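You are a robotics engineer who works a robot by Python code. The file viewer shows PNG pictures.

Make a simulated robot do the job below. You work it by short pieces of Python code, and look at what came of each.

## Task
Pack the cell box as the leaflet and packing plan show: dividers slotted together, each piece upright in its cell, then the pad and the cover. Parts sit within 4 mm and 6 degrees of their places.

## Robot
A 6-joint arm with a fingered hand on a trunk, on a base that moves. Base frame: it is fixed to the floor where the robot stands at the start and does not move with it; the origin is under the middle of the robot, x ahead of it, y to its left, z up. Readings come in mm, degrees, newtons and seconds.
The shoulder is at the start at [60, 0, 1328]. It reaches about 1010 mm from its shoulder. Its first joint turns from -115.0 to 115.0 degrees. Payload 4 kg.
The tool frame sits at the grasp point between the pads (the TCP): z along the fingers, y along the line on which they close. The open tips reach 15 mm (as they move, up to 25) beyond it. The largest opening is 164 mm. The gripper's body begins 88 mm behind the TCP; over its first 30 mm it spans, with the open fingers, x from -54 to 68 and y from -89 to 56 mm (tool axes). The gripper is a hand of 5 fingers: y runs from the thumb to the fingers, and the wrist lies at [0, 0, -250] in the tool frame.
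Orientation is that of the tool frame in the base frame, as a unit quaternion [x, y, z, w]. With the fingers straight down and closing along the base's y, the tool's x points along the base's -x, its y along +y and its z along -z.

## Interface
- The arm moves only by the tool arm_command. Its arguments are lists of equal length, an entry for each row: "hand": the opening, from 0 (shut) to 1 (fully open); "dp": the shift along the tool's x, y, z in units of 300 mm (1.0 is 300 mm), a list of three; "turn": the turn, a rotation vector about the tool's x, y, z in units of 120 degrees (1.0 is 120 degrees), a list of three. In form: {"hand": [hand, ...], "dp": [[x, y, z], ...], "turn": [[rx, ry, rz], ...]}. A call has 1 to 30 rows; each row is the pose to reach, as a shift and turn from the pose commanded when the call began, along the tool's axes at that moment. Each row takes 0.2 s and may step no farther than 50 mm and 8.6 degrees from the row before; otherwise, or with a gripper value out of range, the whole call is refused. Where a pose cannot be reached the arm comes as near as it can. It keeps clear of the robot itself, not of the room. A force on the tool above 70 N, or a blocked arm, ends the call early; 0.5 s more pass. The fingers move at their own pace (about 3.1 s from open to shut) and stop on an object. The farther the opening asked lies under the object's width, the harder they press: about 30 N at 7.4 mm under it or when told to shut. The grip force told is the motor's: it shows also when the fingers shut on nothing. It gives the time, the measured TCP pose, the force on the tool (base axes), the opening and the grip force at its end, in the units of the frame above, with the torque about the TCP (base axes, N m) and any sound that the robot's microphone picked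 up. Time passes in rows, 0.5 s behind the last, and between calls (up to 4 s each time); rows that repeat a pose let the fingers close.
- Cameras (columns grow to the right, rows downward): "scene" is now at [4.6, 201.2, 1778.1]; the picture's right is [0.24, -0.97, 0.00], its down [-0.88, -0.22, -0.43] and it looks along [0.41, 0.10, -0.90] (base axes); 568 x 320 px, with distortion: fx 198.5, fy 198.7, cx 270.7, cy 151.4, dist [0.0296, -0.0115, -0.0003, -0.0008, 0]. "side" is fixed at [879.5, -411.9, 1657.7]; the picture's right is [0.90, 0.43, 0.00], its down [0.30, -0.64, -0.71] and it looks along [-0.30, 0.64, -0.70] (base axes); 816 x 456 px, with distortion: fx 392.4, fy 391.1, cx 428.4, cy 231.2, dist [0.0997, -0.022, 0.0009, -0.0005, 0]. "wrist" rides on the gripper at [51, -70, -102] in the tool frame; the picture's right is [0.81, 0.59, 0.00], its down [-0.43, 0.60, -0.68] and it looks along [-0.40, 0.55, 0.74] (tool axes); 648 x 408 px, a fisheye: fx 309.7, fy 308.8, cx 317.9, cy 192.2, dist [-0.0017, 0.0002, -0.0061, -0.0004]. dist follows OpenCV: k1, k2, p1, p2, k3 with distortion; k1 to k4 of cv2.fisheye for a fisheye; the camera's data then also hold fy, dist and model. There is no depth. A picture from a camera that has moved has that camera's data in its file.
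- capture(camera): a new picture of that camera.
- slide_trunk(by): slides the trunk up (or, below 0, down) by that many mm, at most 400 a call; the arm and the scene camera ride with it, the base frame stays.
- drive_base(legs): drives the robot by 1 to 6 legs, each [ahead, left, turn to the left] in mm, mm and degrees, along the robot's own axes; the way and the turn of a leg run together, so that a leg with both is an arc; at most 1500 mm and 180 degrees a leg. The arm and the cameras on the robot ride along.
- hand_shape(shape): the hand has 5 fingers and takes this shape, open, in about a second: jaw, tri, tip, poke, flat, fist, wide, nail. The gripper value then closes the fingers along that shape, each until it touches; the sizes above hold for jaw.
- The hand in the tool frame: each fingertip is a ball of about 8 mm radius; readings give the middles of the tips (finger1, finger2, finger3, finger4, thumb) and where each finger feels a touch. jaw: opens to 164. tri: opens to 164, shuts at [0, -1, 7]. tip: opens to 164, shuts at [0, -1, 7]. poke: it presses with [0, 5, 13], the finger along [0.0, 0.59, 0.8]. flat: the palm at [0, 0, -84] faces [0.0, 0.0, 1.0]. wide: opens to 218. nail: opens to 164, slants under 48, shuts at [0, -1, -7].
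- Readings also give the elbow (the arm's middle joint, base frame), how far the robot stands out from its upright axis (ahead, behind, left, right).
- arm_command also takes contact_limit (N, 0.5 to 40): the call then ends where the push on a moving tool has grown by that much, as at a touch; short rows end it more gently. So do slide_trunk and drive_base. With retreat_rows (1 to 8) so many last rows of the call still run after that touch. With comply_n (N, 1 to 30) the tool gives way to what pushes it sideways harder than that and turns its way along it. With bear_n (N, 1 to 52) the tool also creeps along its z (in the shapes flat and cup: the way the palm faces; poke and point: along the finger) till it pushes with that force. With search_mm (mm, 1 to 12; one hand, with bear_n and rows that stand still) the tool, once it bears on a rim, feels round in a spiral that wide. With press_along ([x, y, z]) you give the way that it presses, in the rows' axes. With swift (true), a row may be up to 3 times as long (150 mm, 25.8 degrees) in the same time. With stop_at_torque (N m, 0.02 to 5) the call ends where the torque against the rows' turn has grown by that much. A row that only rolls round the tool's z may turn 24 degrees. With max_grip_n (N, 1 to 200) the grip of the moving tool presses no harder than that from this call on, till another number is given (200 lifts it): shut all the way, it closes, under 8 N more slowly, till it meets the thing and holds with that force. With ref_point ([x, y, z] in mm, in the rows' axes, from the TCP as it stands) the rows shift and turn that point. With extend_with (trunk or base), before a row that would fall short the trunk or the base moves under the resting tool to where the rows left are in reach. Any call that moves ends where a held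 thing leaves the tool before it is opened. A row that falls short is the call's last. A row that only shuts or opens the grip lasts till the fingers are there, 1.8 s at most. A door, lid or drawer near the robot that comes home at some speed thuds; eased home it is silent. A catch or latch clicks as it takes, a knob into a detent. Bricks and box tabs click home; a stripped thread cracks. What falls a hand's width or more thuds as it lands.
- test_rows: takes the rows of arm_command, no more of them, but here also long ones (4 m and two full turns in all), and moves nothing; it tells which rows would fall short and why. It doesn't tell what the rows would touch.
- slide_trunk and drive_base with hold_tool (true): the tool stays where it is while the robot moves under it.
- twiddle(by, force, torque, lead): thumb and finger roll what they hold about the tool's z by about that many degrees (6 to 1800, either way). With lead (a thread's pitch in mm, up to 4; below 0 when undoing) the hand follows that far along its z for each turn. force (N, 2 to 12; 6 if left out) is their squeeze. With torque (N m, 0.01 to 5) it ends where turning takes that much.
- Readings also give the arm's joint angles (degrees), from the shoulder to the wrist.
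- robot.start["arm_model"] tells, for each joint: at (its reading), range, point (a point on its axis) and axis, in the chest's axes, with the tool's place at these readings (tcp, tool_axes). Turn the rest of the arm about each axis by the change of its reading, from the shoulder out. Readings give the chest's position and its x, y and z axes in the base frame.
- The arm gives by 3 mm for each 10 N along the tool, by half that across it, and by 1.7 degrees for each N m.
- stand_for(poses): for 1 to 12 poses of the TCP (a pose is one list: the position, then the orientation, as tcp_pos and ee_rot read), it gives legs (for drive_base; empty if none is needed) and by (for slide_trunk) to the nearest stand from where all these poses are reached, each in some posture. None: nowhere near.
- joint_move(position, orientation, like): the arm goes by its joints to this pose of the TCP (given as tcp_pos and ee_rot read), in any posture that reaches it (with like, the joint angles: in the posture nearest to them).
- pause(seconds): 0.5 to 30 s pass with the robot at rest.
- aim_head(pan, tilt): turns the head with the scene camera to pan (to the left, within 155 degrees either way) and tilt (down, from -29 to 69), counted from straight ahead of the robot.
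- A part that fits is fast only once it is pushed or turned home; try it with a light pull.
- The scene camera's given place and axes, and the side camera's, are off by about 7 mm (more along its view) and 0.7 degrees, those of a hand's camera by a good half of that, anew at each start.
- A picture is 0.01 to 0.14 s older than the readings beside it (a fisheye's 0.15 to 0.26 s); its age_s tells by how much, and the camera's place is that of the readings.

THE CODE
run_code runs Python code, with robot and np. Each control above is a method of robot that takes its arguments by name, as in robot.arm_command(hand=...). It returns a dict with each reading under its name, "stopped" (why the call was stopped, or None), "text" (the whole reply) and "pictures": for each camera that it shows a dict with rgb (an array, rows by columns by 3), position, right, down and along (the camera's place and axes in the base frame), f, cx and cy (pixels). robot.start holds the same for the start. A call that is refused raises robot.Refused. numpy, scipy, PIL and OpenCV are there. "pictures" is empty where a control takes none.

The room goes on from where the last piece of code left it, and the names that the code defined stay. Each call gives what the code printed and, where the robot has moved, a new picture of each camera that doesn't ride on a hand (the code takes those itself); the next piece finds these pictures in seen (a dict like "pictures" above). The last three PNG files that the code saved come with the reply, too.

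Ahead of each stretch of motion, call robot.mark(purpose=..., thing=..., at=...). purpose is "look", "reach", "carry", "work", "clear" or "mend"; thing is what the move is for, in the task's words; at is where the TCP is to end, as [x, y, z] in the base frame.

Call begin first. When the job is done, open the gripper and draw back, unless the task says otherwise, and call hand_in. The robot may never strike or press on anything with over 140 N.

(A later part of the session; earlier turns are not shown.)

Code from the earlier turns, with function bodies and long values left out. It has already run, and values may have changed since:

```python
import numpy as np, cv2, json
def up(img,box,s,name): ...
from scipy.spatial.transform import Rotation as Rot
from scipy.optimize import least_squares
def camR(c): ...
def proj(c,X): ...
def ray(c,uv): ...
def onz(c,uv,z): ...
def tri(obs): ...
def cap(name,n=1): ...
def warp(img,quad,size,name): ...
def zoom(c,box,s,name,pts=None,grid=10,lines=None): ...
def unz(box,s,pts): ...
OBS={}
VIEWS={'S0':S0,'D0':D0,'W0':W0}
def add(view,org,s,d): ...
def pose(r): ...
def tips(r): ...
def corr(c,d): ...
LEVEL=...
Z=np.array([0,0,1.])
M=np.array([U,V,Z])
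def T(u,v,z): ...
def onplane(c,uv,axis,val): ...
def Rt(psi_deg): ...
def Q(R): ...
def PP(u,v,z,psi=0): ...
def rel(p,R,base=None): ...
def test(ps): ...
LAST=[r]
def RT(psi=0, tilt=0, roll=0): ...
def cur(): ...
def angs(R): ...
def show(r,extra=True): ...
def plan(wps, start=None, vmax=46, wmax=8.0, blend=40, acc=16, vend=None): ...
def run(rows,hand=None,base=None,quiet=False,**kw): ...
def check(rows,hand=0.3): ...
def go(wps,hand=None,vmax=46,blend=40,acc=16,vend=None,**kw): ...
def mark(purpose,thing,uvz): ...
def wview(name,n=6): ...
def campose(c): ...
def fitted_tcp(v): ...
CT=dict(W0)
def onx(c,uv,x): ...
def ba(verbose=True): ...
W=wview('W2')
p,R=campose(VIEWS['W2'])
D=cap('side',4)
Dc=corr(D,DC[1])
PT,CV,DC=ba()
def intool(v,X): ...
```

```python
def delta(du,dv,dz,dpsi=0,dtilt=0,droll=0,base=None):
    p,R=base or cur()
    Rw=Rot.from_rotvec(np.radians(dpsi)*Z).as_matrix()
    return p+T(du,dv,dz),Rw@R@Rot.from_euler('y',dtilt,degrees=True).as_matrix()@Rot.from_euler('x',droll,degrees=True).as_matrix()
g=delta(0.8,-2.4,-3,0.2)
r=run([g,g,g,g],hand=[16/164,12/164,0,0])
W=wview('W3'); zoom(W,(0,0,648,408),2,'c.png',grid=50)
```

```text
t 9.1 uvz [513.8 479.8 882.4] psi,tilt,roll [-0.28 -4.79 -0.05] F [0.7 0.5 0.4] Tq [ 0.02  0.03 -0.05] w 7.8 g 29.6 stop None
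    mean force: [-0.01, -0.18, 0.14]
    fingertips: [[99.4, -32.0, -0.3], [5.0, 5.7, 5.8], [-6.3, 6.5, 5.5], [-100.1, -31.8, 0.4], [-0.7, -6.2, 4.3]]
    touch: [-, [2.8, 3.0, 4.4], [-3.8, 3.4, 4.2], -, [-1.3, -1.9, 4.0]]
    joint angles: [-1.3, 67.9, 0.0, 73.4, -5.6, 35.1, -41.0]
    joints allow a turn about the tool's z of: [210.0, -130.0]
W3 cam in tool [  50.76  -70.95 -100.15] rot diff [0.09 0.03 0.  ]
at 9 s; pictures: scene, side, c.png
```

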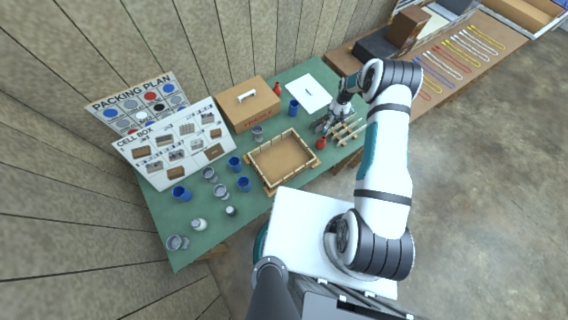

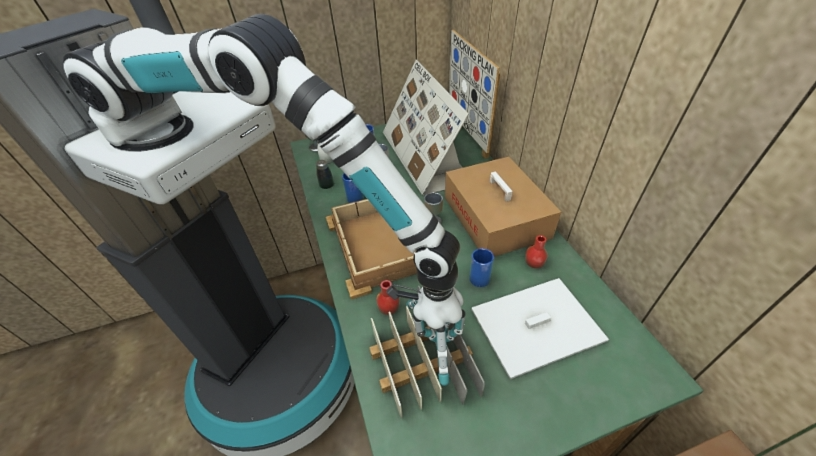

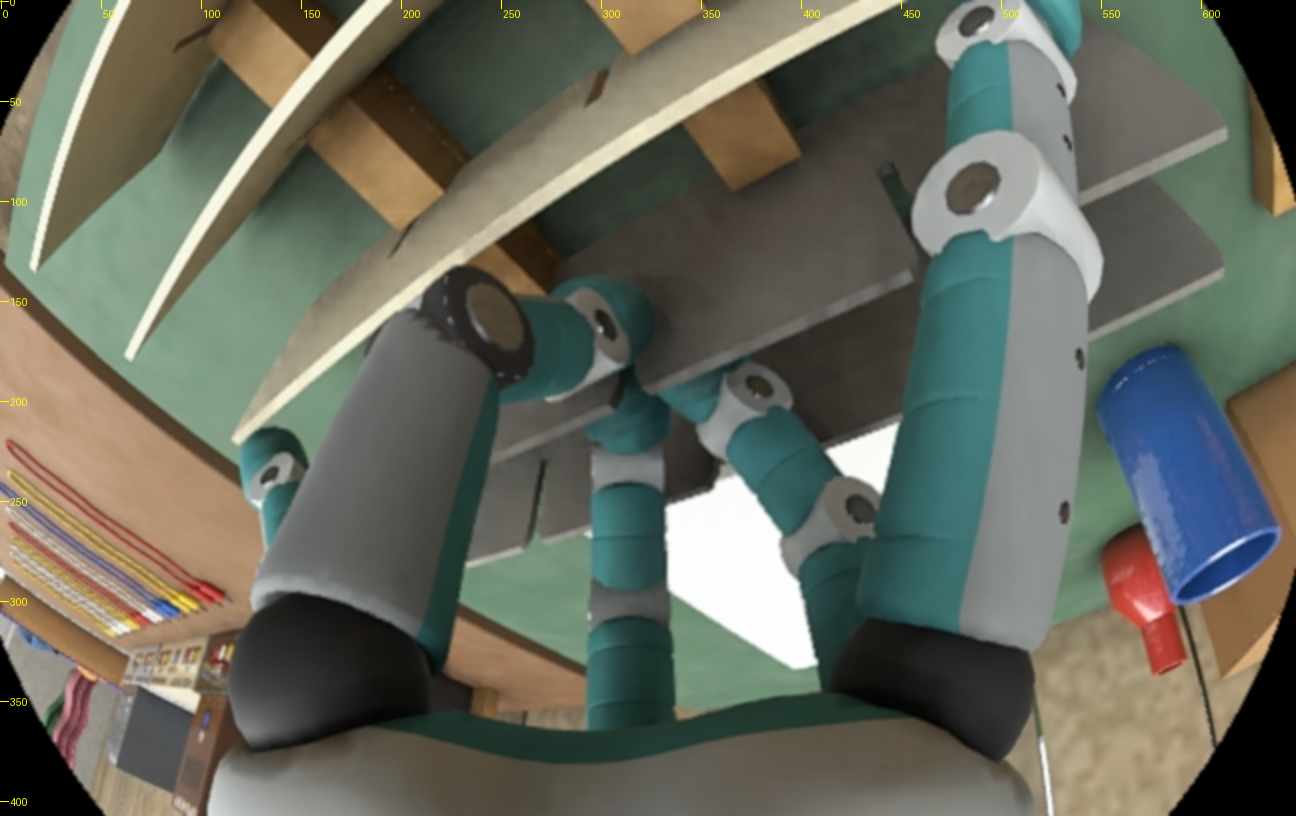

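```python
mark('carry','long divider',(143.5,486.5,884))
R=cur()[1]
r=go([((513.8,479.8,975),R),((143.5,486.5,975),R),((143.5,486.5,955),R)],hand=0,blend=35,acc=10)
W=wview('W4'); zoom(W,(0,0,648,408),2,'c.png',pts=proj(W,np.array([PT[k] for k in LEVEL[0]])),grid=50)
D=cap('side',6); Dc=corr(D,DC[1])
zoom(Dc,(320,150,460,300),7,'b.png')
```

```text
t 12.4 uvz [143.1 486.7 954.9] psi,tilt,roll [-0.28 -4.79 -0.05] F [ 0.5 -0.1 -0.1] Tq [ 0.01  0.02 -0.03] w 7.7 g 29.6 stop None
    fingertips: [[89.2, -28.7, 5.1], [4.7, 6.2, 3.7], [-6.3, 6.5, 5.5], [-88.9, -29.0, 5.4], [-0.6, -7.4, 4.0]]
    touch: [-, [3.1, 2.5, 4.0], [-3.7, 2.5, 4.0], -, [0.0, -2.2, 4.4]]
    joint angles: [-37.0, 41.4, 0.0, 116.7, -13.0, 21.4, 2.3]
    joints allow a turn about the tool's z of: [170.0, -170.0]
W4 cam in tool [  50.44  -71.1  -102.43] rot diff [ 0.06 -0.02  0.07]
at 12 s; pictures: scene, side, c.png, b.png
```

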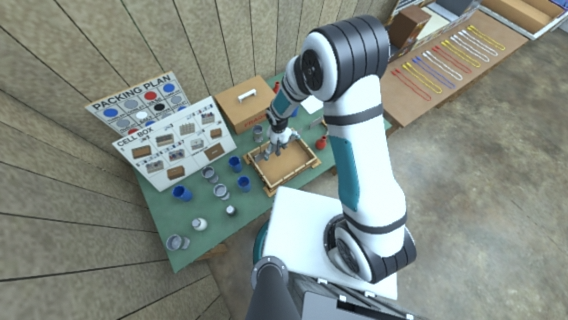

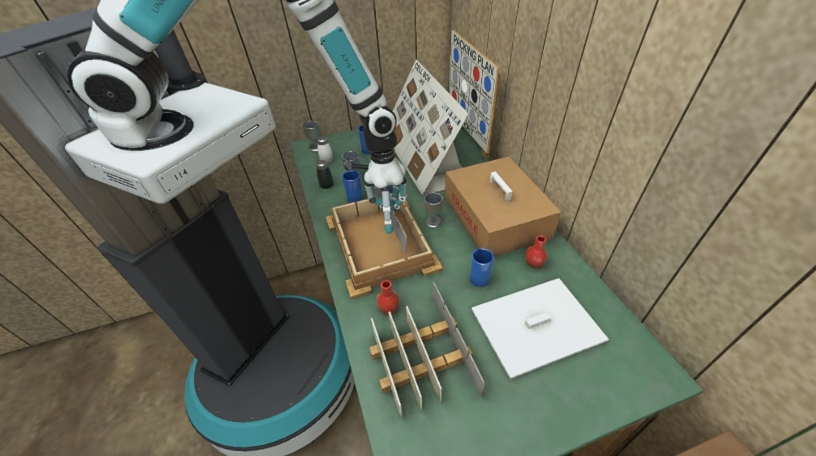

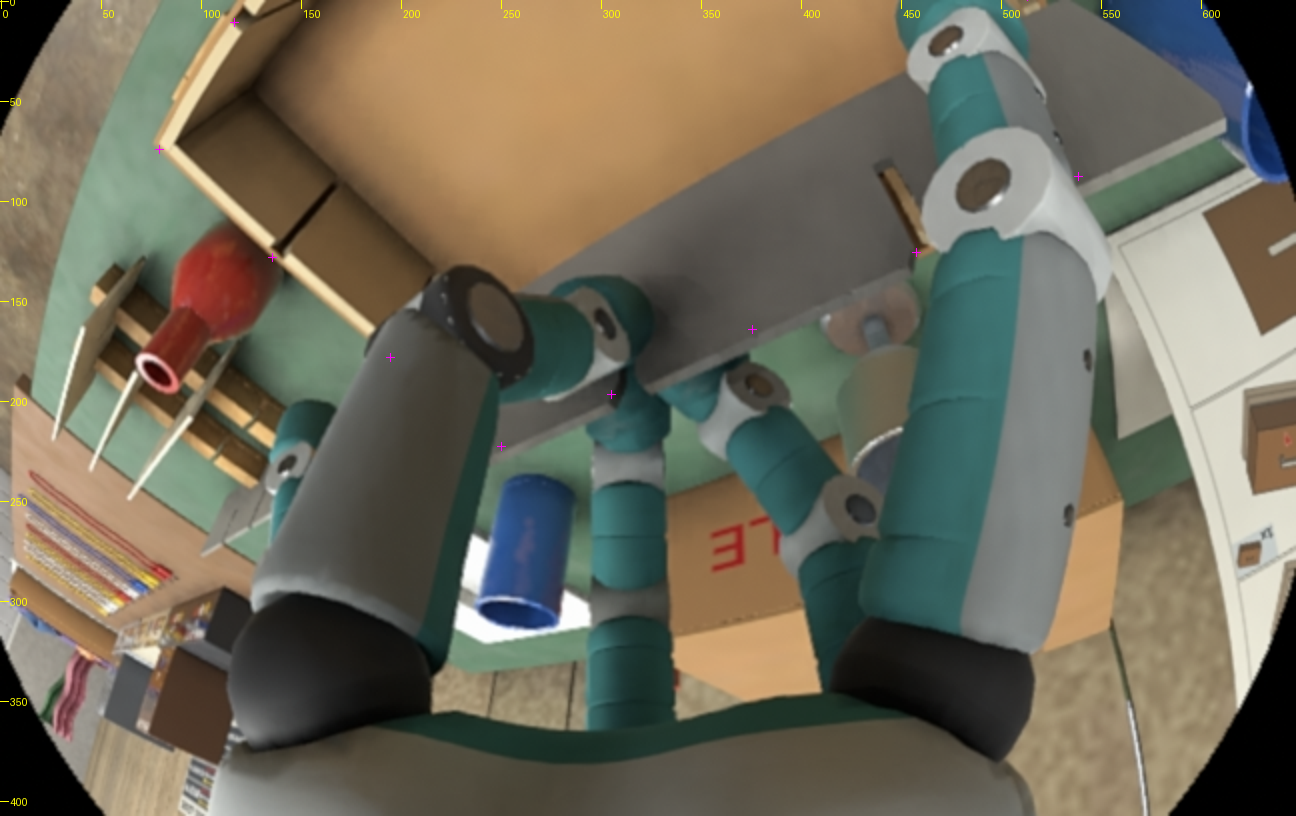

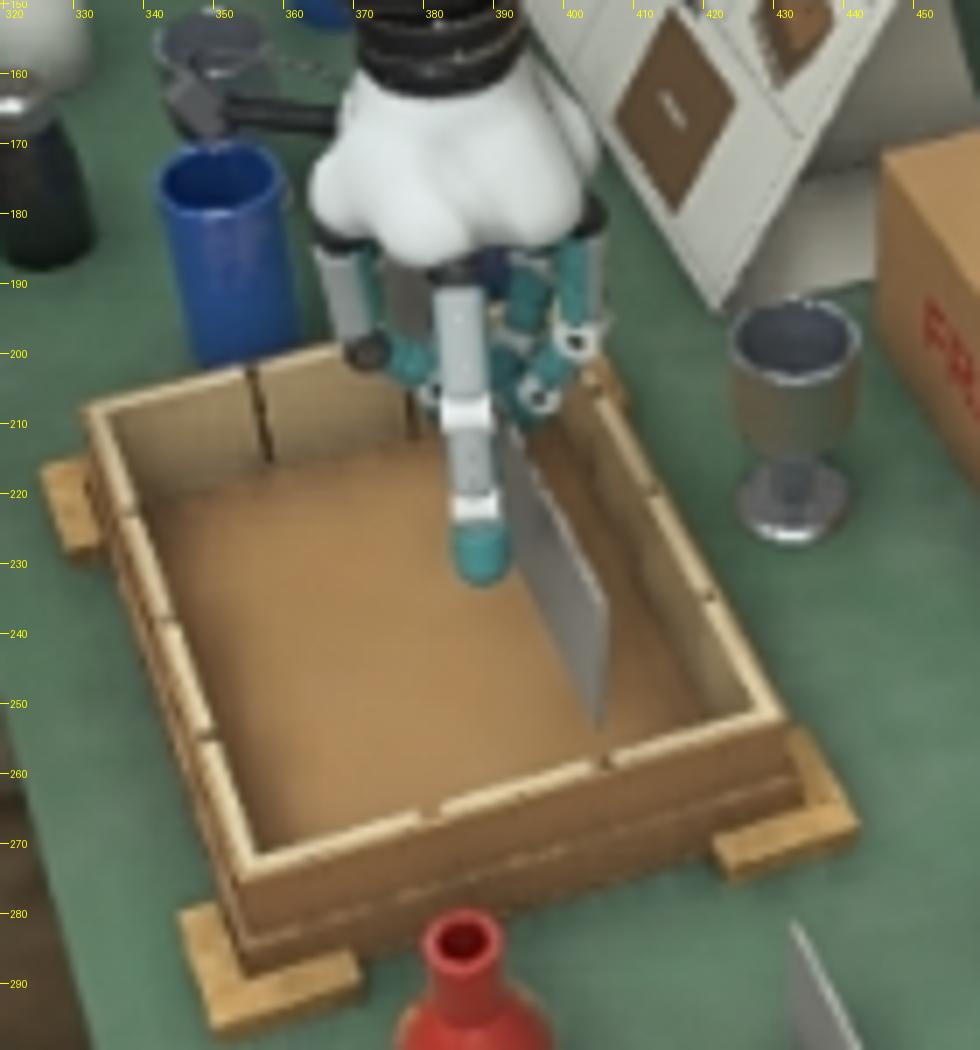

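```python
zoom(W,(410,0,648,160),5.5,'a.png',grid=20)
zoom(W,(50,0,240,200),5.5,'b.png',grid=20)
zoom(W,(230,60,470,250),5.5,'c.png',grid=20)
```

```text
at 12 s; pictures: a.png, b.png, c.png
```

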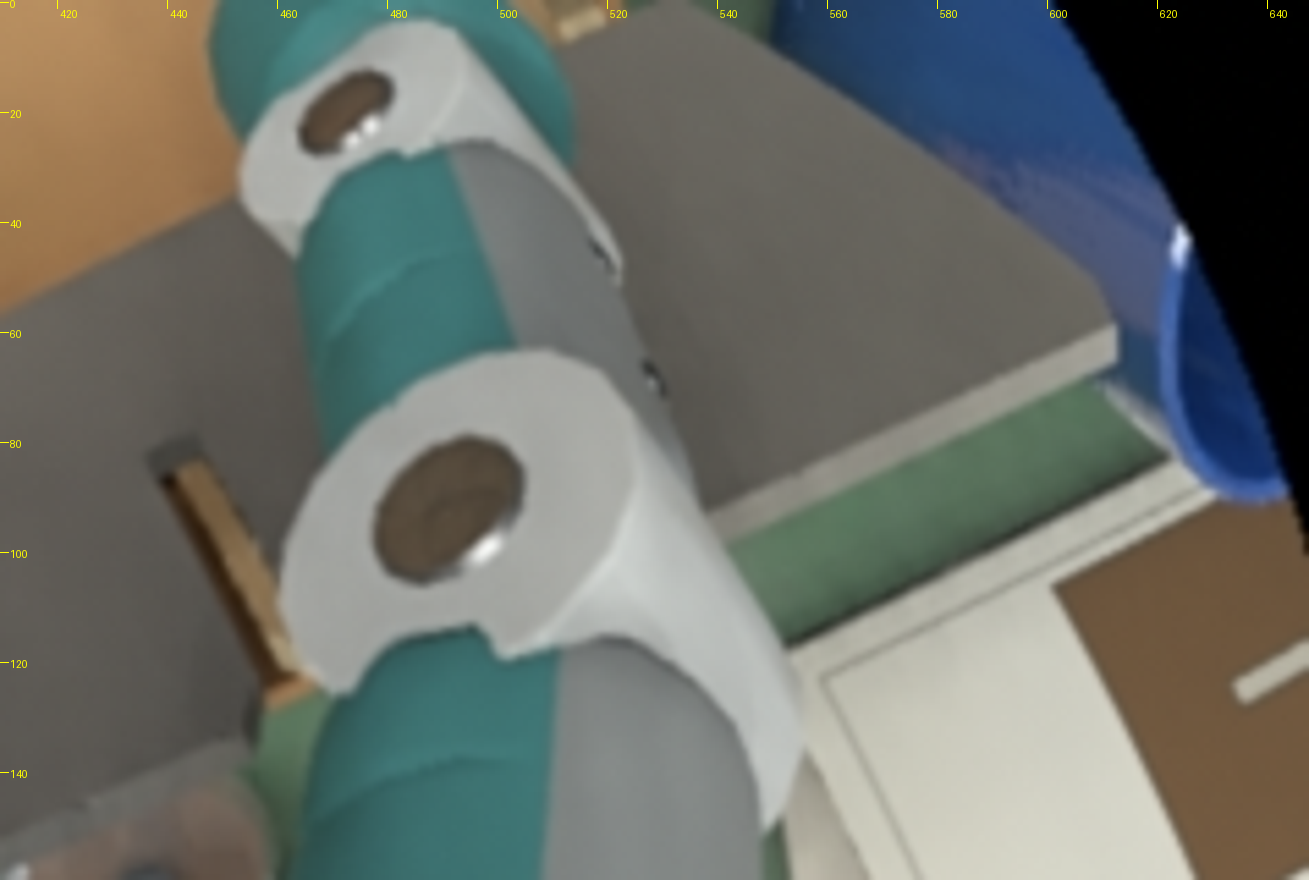

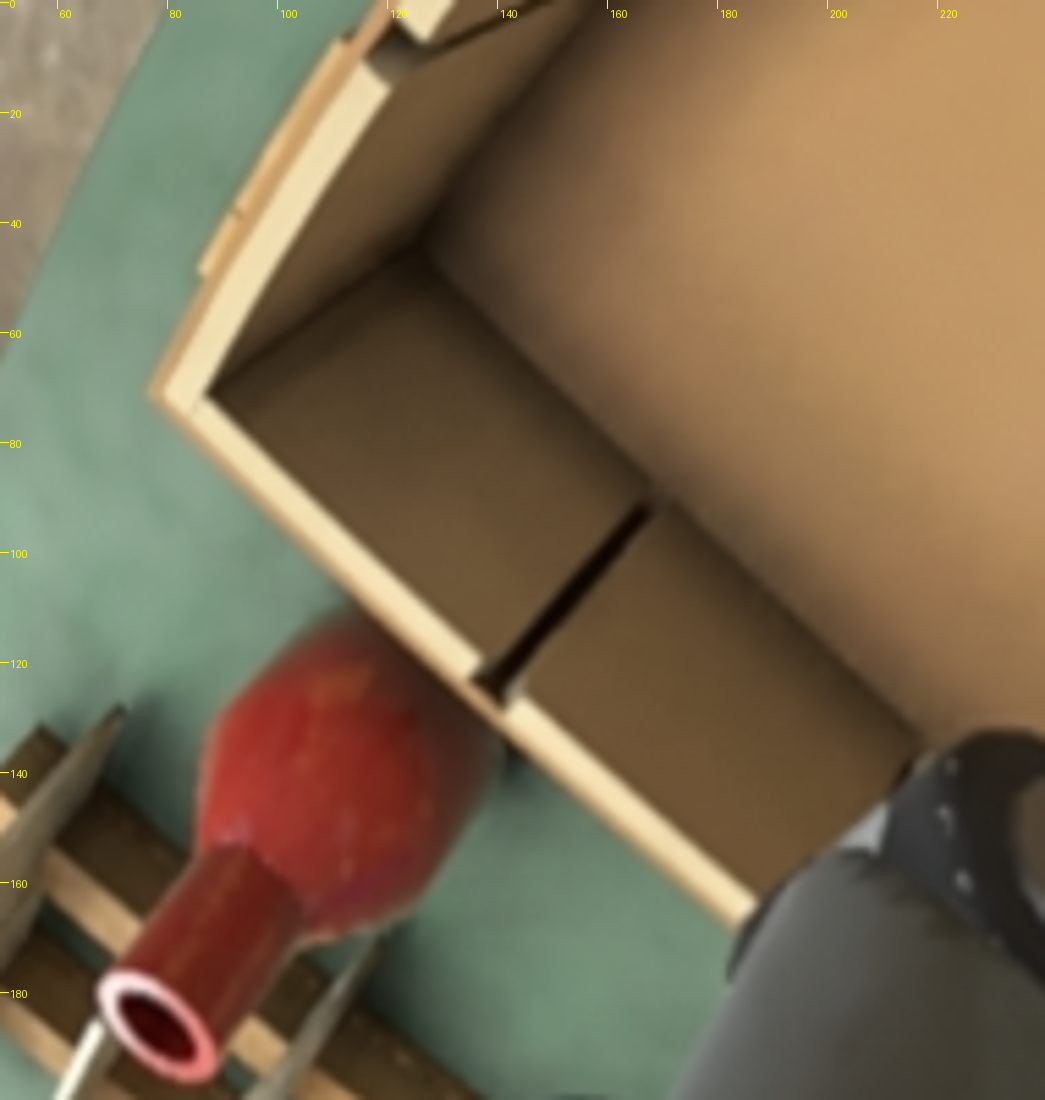

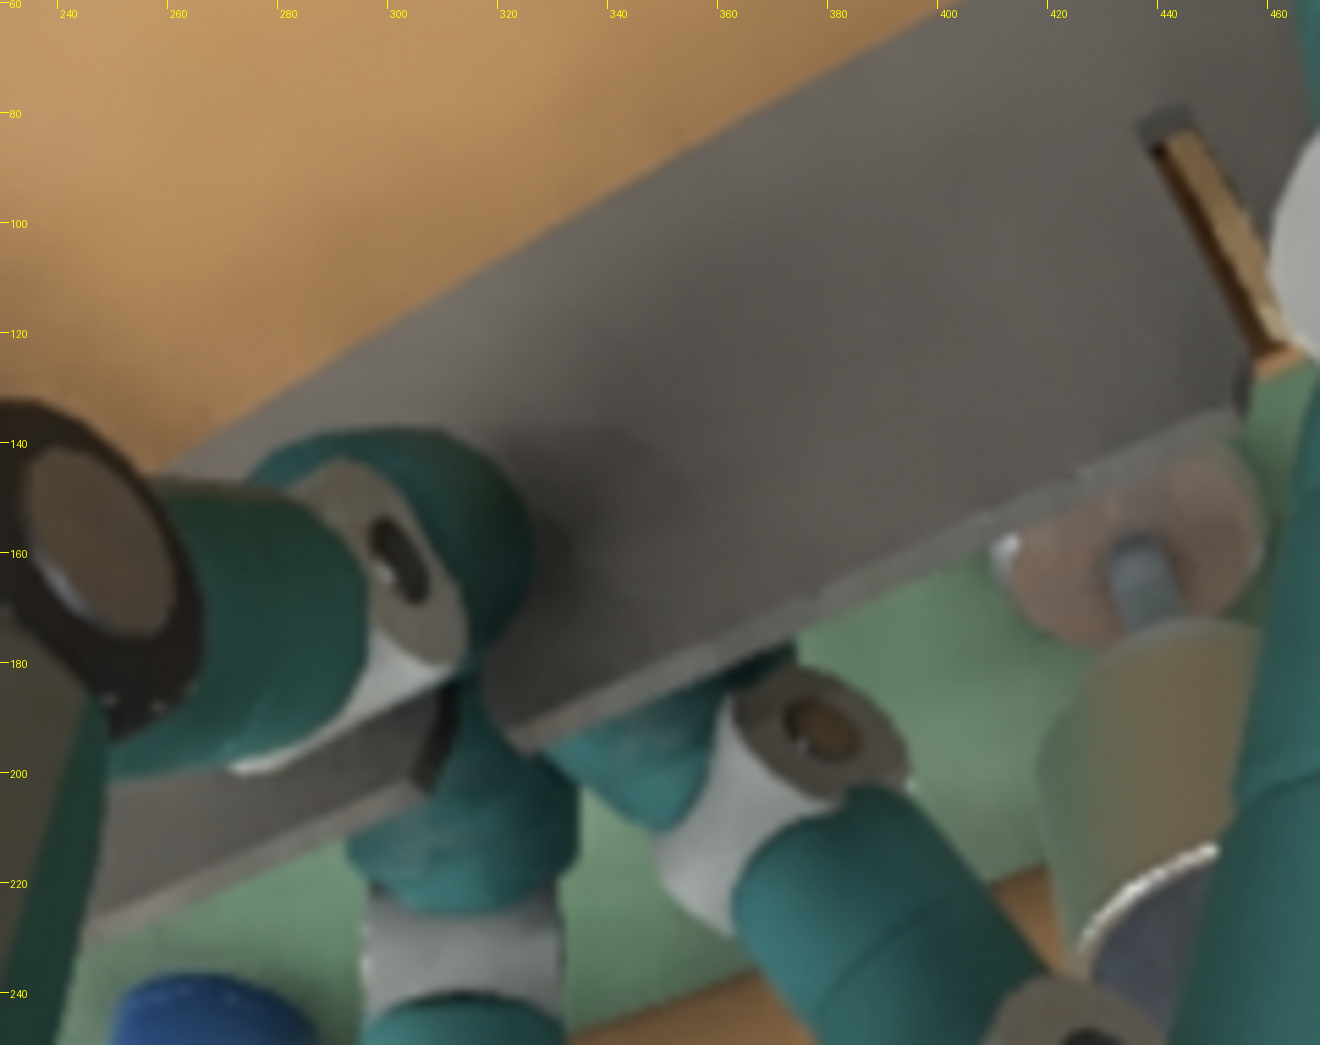

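```python
add('W4',(50,0),5.5,dict(bFR=(184,396),sRf=(496,685),sF3=(398,50),vase1=(158,1026)))
OBS['tum4']['W4']=unz((0,0),2,[(519,611)])[0]
OBS['s1R']['W4']=unz((0,0),2,[(55,439)])[0]; OBS['s2R']['W4']=unz((0,0),2,[(92,470)])[0]; OBS['s3R']['W4']=unz((0,0),2,[(130,498)])[0]
OBS['s1L']['W4']=unz((0,0),2,[(83,328)])[0]
OBS['cFL']['W4']=unz((0,0),2,[(1122,501)])[0]
PT,CV,DC=ba()
for k in ['l1L','l1n1','l1n2','l1n3','sLf','sLb','sRf','sRb','sF3','bFR']: print(k,(M@PT[k]).round(1))
print((M@fitted_tcp('W4')).round(1))
vv=(M@PT['l1n1'])[1]
print('W2 front face',onplane(CV['W2'],unz((240,20),3.5,[(1241,59),(1222,35),(1190,8),(663,165),(685,155),(704,307),(712,283),(752,272),(420,195),(600,75),(200,322)]),1,vv-1.35).round(1))
print('W2 top',onplane(CV['W2'],unz((240,20),3.5,[(1241,59),(1246,79),(704,307),(714,329),(262,520),(273,540)]),2,PT['l1n1'][2]).round(1))
print('box',onplane(CV['W4'],unz((50,0),5.5,[(207,394),(162,398),(148,395),(480,660),(465,680),(522,697),(507,713),(389,88),(364,62),(427,44),(402,25),(757,903),(740,922)]),2,PT['sRf'][2]).round(1))
print('floor',onplane(CV['W4'],unz((50,0),5.5,[(655,487),(675,503),(428,255),(925,738),(495,672),(510,685)]),0,(M@PT['sRf'])[0]-2.5).round(1))
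```

```text
cost 72.68913090295547 n 417
[[ 1.12 -2.61  5.19  0.16 -0.64 -0.24]
 [-3.81 -2.4  -2.16  0.69  0.16 -0.18]
 [ 1.77 -0.19 -0.5   0.47  0.03 -0.05]
 [ 0.24  0.33  1.03 -0.06 -0.07  0.  ]
 [ 0.77 -1.5   1.81  0.01  0.01 -0.03]
 [ 0.55  0.62 -1.85  0.01 -0.04  0.01]
 [-0.    0.   -0.   -0.    0.   -0.  ]
 [-0.28  2.15 -1.85  0.13  0.09  0.03]]
S0 rms 0.24 []
D0 rms 0.19 []
W0 rms 0.37 [('pBR', 1.1), ('tum4', 1.5)]
W1 rms 0.24 []
W2 rms 0.23 []
W4 rms 0.25 []
l1L [380.  478.4 888.2]
l1n1 [446.7 478.2 888.2]
l1n2 [512.9 477.7 888.2]
l1n3 [578.7 477.4 888.3]
sLf [  9.6 419.8 878.4]
sLb [  9.9 485.8 878.4]
sRf [276.1 418.8 878.4]
sRb [276.  484.9 878.4]
sF3 [207.8 352.3 878.4]
bFR [275.9 351.8 878.4]
[143.7 485.8 958.3]
W2 front face [[380.3 476.9 888.7]
 [378.4 476.9 882.9]
 [377.1 476.9 874.9]
 [447.6 476.9 854.8]
 [444.4 476.9 855.1]
 [451.5 476.9 888.2]
 [449.5 476.9 884.8]
 [445.1 476.9 886.2]
 [483.2 476.9 823.5]
 [448.5 476.9 815.8]
 [528.4 476.9 821.2]]
W2 top [[380.  477.2 888.2]
 [379.7 479.8 888.2]
 [451.5 476.9 888.2]
 [451.6 479.9 888.2]
 [507.6 475.8 888.2]
 [508.5 479.1 888.2]]
box [[272.6 355.1 878.4]
 [279.8 348.5 878.4]
 [281.5 346.1 878.4]
 [274.2 414.5 878.4]
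 [279.6 414.6 878.4]
 [274.1 423.1 878.4]
 [278.9 422.9 878.4]
 [212.6 354.5 878.4]
 [212.4 349.3 878.4]
 [204.2 355.4 878.4]
 [204.8 350.9 878.4]
 [274.4 471.6 878.4]
 [280.3 472.3 878.4]]
floor [[273.6 417.3 823.1]
 [273.6 421.9 822.6]
 [273.6 358.5 820.6]
 [273.6 483.8 822.7]
 [273.6 417.4 878.7]
 [273.6 420.5 878.6]]
at 12 s; pictures: none, as the robot has not moved
```

```python
# plate frame: a along length (+ = table u at psi 0), b across (+ = v), c up; origin at middle of top edge
def plateR(yaw,pitch,roll): return M.T@Rot.from_euler('ZYX',[yaw,pitch,roll],degrees=True).as_matrix()
def line_res(c,A,B,uv):
    # signed pixel distance of rays uv from plane through camera and the 3D line AB
    n=np.cross(A-c['position'],B-c['position']); n/=np.linalg.norm(n)
    return ray(c,uv)@n*c['f']
def fit_plate(x0,pts,lns,shape0,ssig):
    keys=list(shape0)
    def res(x):
        R=plateR(*x[3:6]); p=T(*x[:3]); S=dict(zip(keys,x[6:])); r=[]
        for c,f,uv,s in pts: r.append((proj(c,p+R@np.array(f(S)))[0]-uv)/s)
        for c,f,uv,s in lns:
            A,B=f(S); r.append(line_res(c,p+R@np.array(A),p+R@np.array(B),uv)/s)
        r.append([(S[k]-shape0[k])/ssig[k] for k in keys]); r.append((x[:6]-x0)/np.array([10,10,10,5,5,5]))
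        return np.concatenate(r)
    s=least_squares(res,np.r_[x0,[shape0[k] for k in keys]],loss='soft_l1',f_scale=2)
    cov=np.linalg.inv(s.jac.T@s.jac)
    print('pose',s.x[:6].round(2),'sd',np.sqrt(np.diag(cov))[:6].round(2),dict(zip(keys,s.x[6:].round(1))),'cost',round(s.cost,1),'max',np.abs(s.fun).max().round(1))
    return s.x[:6],dict(zip(keys,s.x[6:])),s
Wf=CV['W4']; Dc=corr(D,DC[1])
A_=lambda p:unz((410,0),5.5,p); C_=lambda p:unz((230,60),5.5,p); D_=lambda p:unz((320,150),7,p)
lns=[(Wf,lambda S:((-100,-S['t']/2,0),(100,-S['t']/2,0)),np.r_[A_([(712,513),(1100,329)]),C_([(515,728),(405,781),(100,921),(1225,408)])],0.6),
     (Wf,lambda S:((-100,S['t']/2,0),(100,S['t']/2,0)),np.r_[A_([(730,544),(1090,379)]),C_([(530,755),(345,836),(90,949),(800,634),(980,556)])],0.6),
     (Wf,lambda S:((-100,-S['t']/2,-S['H']),(100,-S['t']/2,-S['H'])),np.r_[C_([(165,465),(560,226),(955,2)]),A_([(2,316),(235,198)])],0.6),
     (Wf,lambda S:((-S['L'],-S['t']/2,-10),(-S['L'],-S['t']/2,-50)),A_([(785,58),(950,165),(1090,272)]),0.6)]
pts=[(Wf,lambda S:(-66,-S['t']/2,-S['n']),C_([(1162,111)])[0],0.8),
     (Wf,lambda S:(0,-S['t']/2,0),C_([(461,754)])[0],0.8),
     (Wf,lambda S:(-61.2,-S['t']/2,0),C_([(1233,407)])[0],1.0),
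     (Dc,lambda S:(S['L']-2,0,0),D_([(603,600)])[0],0.6),
     (Dc,lambda S:(S['L']-2,0,-S['H']),D_([(600,730)])[0],0.8)]
x,SL,s=fit_plate(np.array([143,485,962,0,0,0.]),pts,lns,dict(L=135,H=66,t=2.8,n=33.5),dict(L=1,H=1,t=0.3,n=0.7))
print(s.fun.round(1))
def ends(x,L,H):
    R=plateR(*x[3:6]); p=T(*x[:3]); return (np.array([p+R@np.array([a,0,c]) for a,c in [(-L,-H),(L,-H),(-L,0),(L,0)]])@M.T).round(1)
print(ends(x,SL['L'],SL['H']))
```

```text
pose [ 1.4434e+02  4.8864e+02  9.6854e+02  3.9000e-01  4.6000e-01 -3.3500e+00] sd [0.23 0.39 0.47 0.27 0.34 0.43] {'L': np.float64(135.7), 'H': np.float64(66.4), 't': np.float64(2.9), 'n': np.float64(33.6)} cost 5.2 max 1.5
[-0.2  0.3  0.   0.2 -0.2 -1.   0.1 -0.7  0.2 -1.1  0.5  1.5  0.6 -0.2
 -0.5 -0.9  0.2 -0.5 -0.   0.3  0.3  0.  -0.8  0.6 -0.4  0.6 -0.3 -0.4
 -0.4  0.2  0.2  0.7  0.4  0.5  0.1  0.1  0.4  0.7  0.1  0.1 -0.7]
[[  8.1 483.8 903.3]
 [279.5 485.7 901.2]
 [  8.6 487.7 969.6]
 [280.  489.6 967.5]]
at 12 s; pictures: none, as the robot has not moved
```

```python
BOX=dict(c=np.array([143.0,452.0,878.4]),yaw=-0.2,iu=131.,iv=98.,lin=5.3,wall=2.5,dep=56.)
def boxpt(a,b,c,B=None):
    B=B or BOX; return T(*B['c'])+plateR(B['yaw'],0,0)@np.array([a,b,c],float)
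def seg(A,Bp,n=16): return A+(Bp-A)*np.linspace(0,1,n)[:,None]
def box_lines(B=None):
    B=B or BOX; L=[]; iu,iv,l,w=B['iu'],B['iv'],B['lin'],B['wall']
    for e,z in [(0,0),(l,0),(l+w,0),(0,-B['dep'])]:
        c=[(-iu-e,-iv-e),(iu+e,-iv-e),(iu+e,iv+e),(-iu-e,iv+e)]
        for i in range(4): L.append(seg(boxpt(*c[i],z,B),boxpt(*c[(i+1)%4],z,B)))
    for s in (-1,1):
        for b in (-33,33):
            for d in(-1,1):
                L.append(seg(boxpt(s*iu,b+d*4.5,0,B),boxpt(s*(iu+l),b+d*4.5,0,B),2)); L.append(seg(boxpt(s*iu,b+d*2,-5,B),boxpt(s*iu,b+d*2,-B['dep'],B),5))
        for a in (-66,0,66):
            for d in(-1,1):
                L.append(seg(boxpt(a+d*4.5,s*iv,0,B),boxpt(a+d*4.5,s*(iv+l),0,B),2)); L.append(seg(boxpt(a+d*2,s*iv,-5,B),boxpt(a+d*2,s*iv,-B['dep'],B),5))
    return L
def plate_lines(x,L=135.5,H=66,t=2.9,notch=(-66,0,66),up=True):
    R=plateR(*x[3:6]); p=T(*x[:3]); f=lambda a,b,c:p+R@np.array([a,b,c],float); out=[]
    for b in(-t/2,t/2):
        out+= [seg(f(-L,b,0),f(L,b,0)),seg(f(-L,b,-H),f(L,b,-H)),seg(f(-L,b,0),f(-L,b,-H)),seg(f(L,b,0),f(L,b,-H))]
        for a in notch:
            for d in(-2,2): out.append(seg(f(a+d,b,0 if up else -H),f(a+d,b,-33.5 if up else -H+33.5),4))
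    return out
LN=[proj(Wf,l) for l in box_lines()]
zoom(Wf,(410,0,648,160),5.5,'a.png',grid=20,lines=LN)
zoom(Wf,(50,0,240,200),5.5,'b.png',grid=20,lines=LN)
zoom(Dc,(320,170,450,290),9,'c.png',lines=[proj(Dc,l) for l in box_lines()[:8]+plate_lines(x)[:4]])
```

```text
at 12 s; pictures: a.png, b.png, c.png
```

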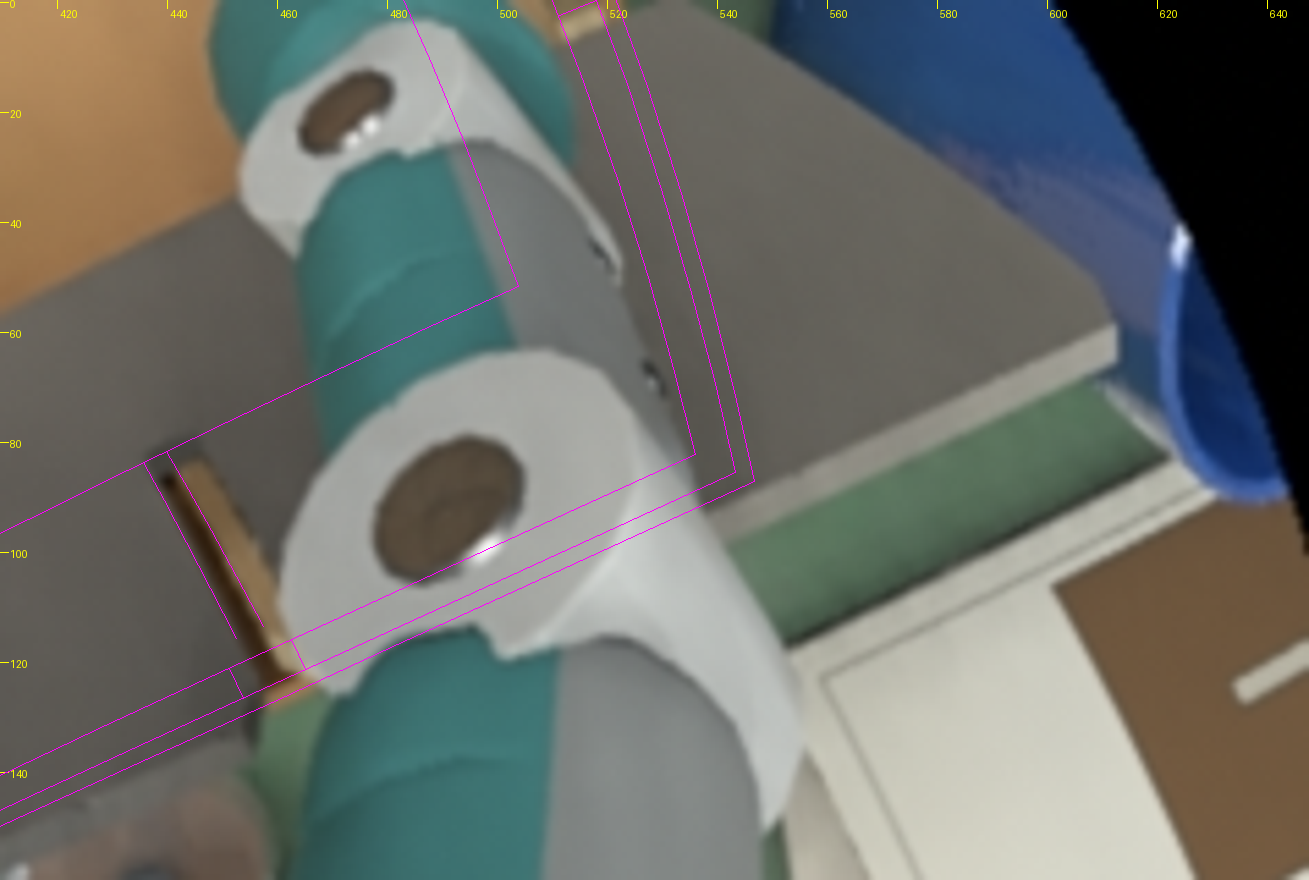

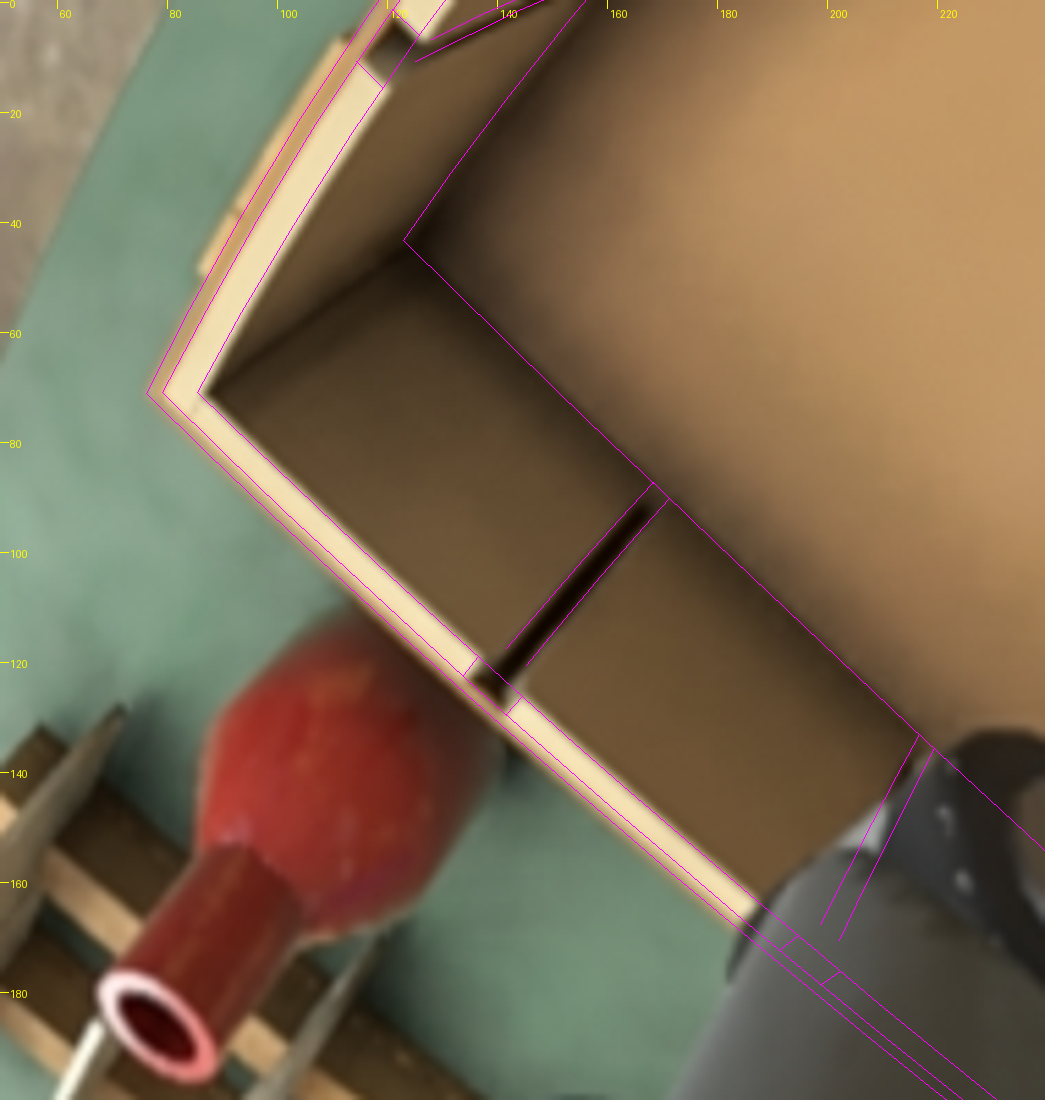

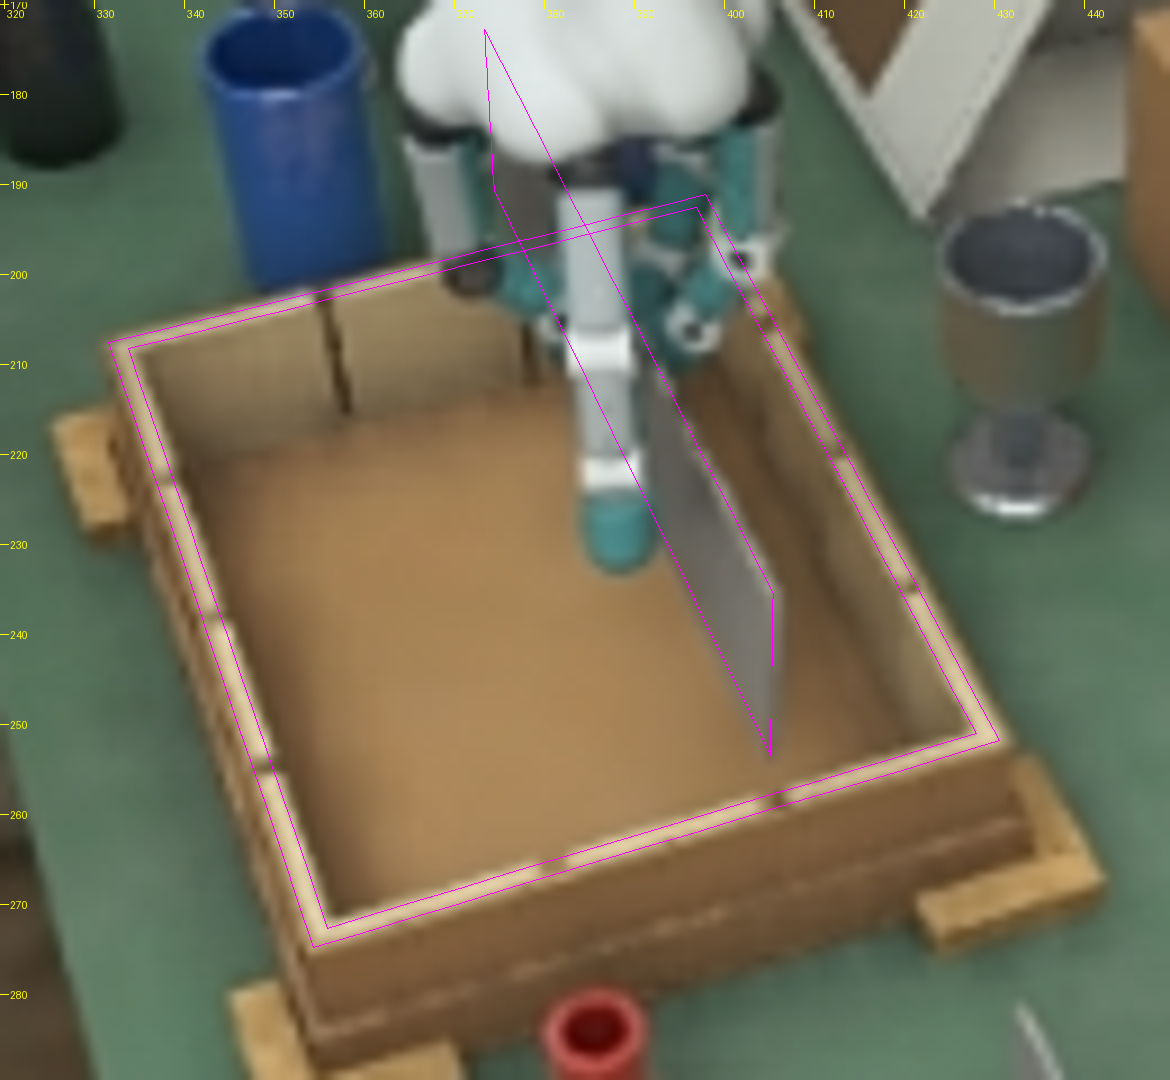

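```python
def move_obj(x,xd,base=None):
    # hand pose that takes the held object from pose x to pose xd
    p,R=base or cur()
    Ro=plateR(*x[3:6]); Rd=plateR(*xd[3:6]); dR=Rd@Ro.T
    return T(*xd[:3])+dR@(p-T(*x[:3])),dR@R
def WP(g): return (M@g[0],g[1])
xL=x.copy(); xL[5]=-3.1; xL[1]=488.4
xd=np.array([143,485,878.4+66.2+4,-0.2,0,0])
g=move_obj(xL,xd); print((M@g[0]).round(1),angs(g[1]).round(2))
r=go([WP(g)],hand=0,acc=6,vend=3)
W=wview('W5')
def viewfrom(v_old,v_new,r_old,r_new):
    # predict new camera from the old fitted one and the readings' change
    p0,R0=pose(r_old); p1,R1=pose(r_new)
    c=corr(VIEWS[v_new],DC[2]); co=corr(VIEWS[v_old],DC[2])
    Rc=camR(CV[v_old])@camR(co).T@camR(c)
    R0c=campose(VIEWS[v_old])[1]; R1c=campose(VIEWS[v_new])[1]
    off=corr(CT,DC[2])['position']
    c['position']=CV[v_old]['position']+(p1+R1c@off)-(p0+R0c@off)
    c['right'],c['down'],c['along']=Rc
    return c
Wp=viewfrom('W4','W5',VIEWS['W4']['_r'],LAST[0])
LN=[proj(Wp,l) for l in box_lines()]
zoom(Wp,(410,0,648,160),5.5,'a.png',grid=20,lines=LN)
zoom(Wp,(30,0,240,220),5,'b.png',grid=20,lines=LN)
D=cap('side',6); Dc=corr(D,DC[1])
zoom(Dc,(360,180,440,280),10,'c.png',lines=[proj(Dc,l) for l in plate_lines(xd)[:4]])
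```

```text
[141.9 484.  934.9] [-1.16 -5.2  -3.17]
t 13.7 uvz [141.5 485.9 936.9] psi,tilt,roll [-0.94 -5.14 -3.19] F [ 0.4  0.1 -0.6] Tq [ 0.01 -0.01 -0.01] w 7.7 g 30.1 stop None
    fingertips: [[89.2, -28.7, 5.1], [4.7, 6.2, 3.7], [-5.9, 6.7, 3.4], [-88.9, -29.0, 5.4], [-0.6, -7.4, 4.0]]
    touch: [-, [2.6, 2.9, 4.0], [-3.4, 2.6, 3.9], -, [0.3, -2.3, 4.1]]
    joint angles: [-37.1, 43.5, 0.0, 118.2, -18.0, 15.0, 8.2]
    joints allow a turn about the tool's z of: [160.0, -180.0]
W5 cam in tool [  50.95  -71.45 -100.28] rot diff [-0.07  0.16  0.01]
at 14 s; pictures: scene, side, a.png, b.png, c.png
```

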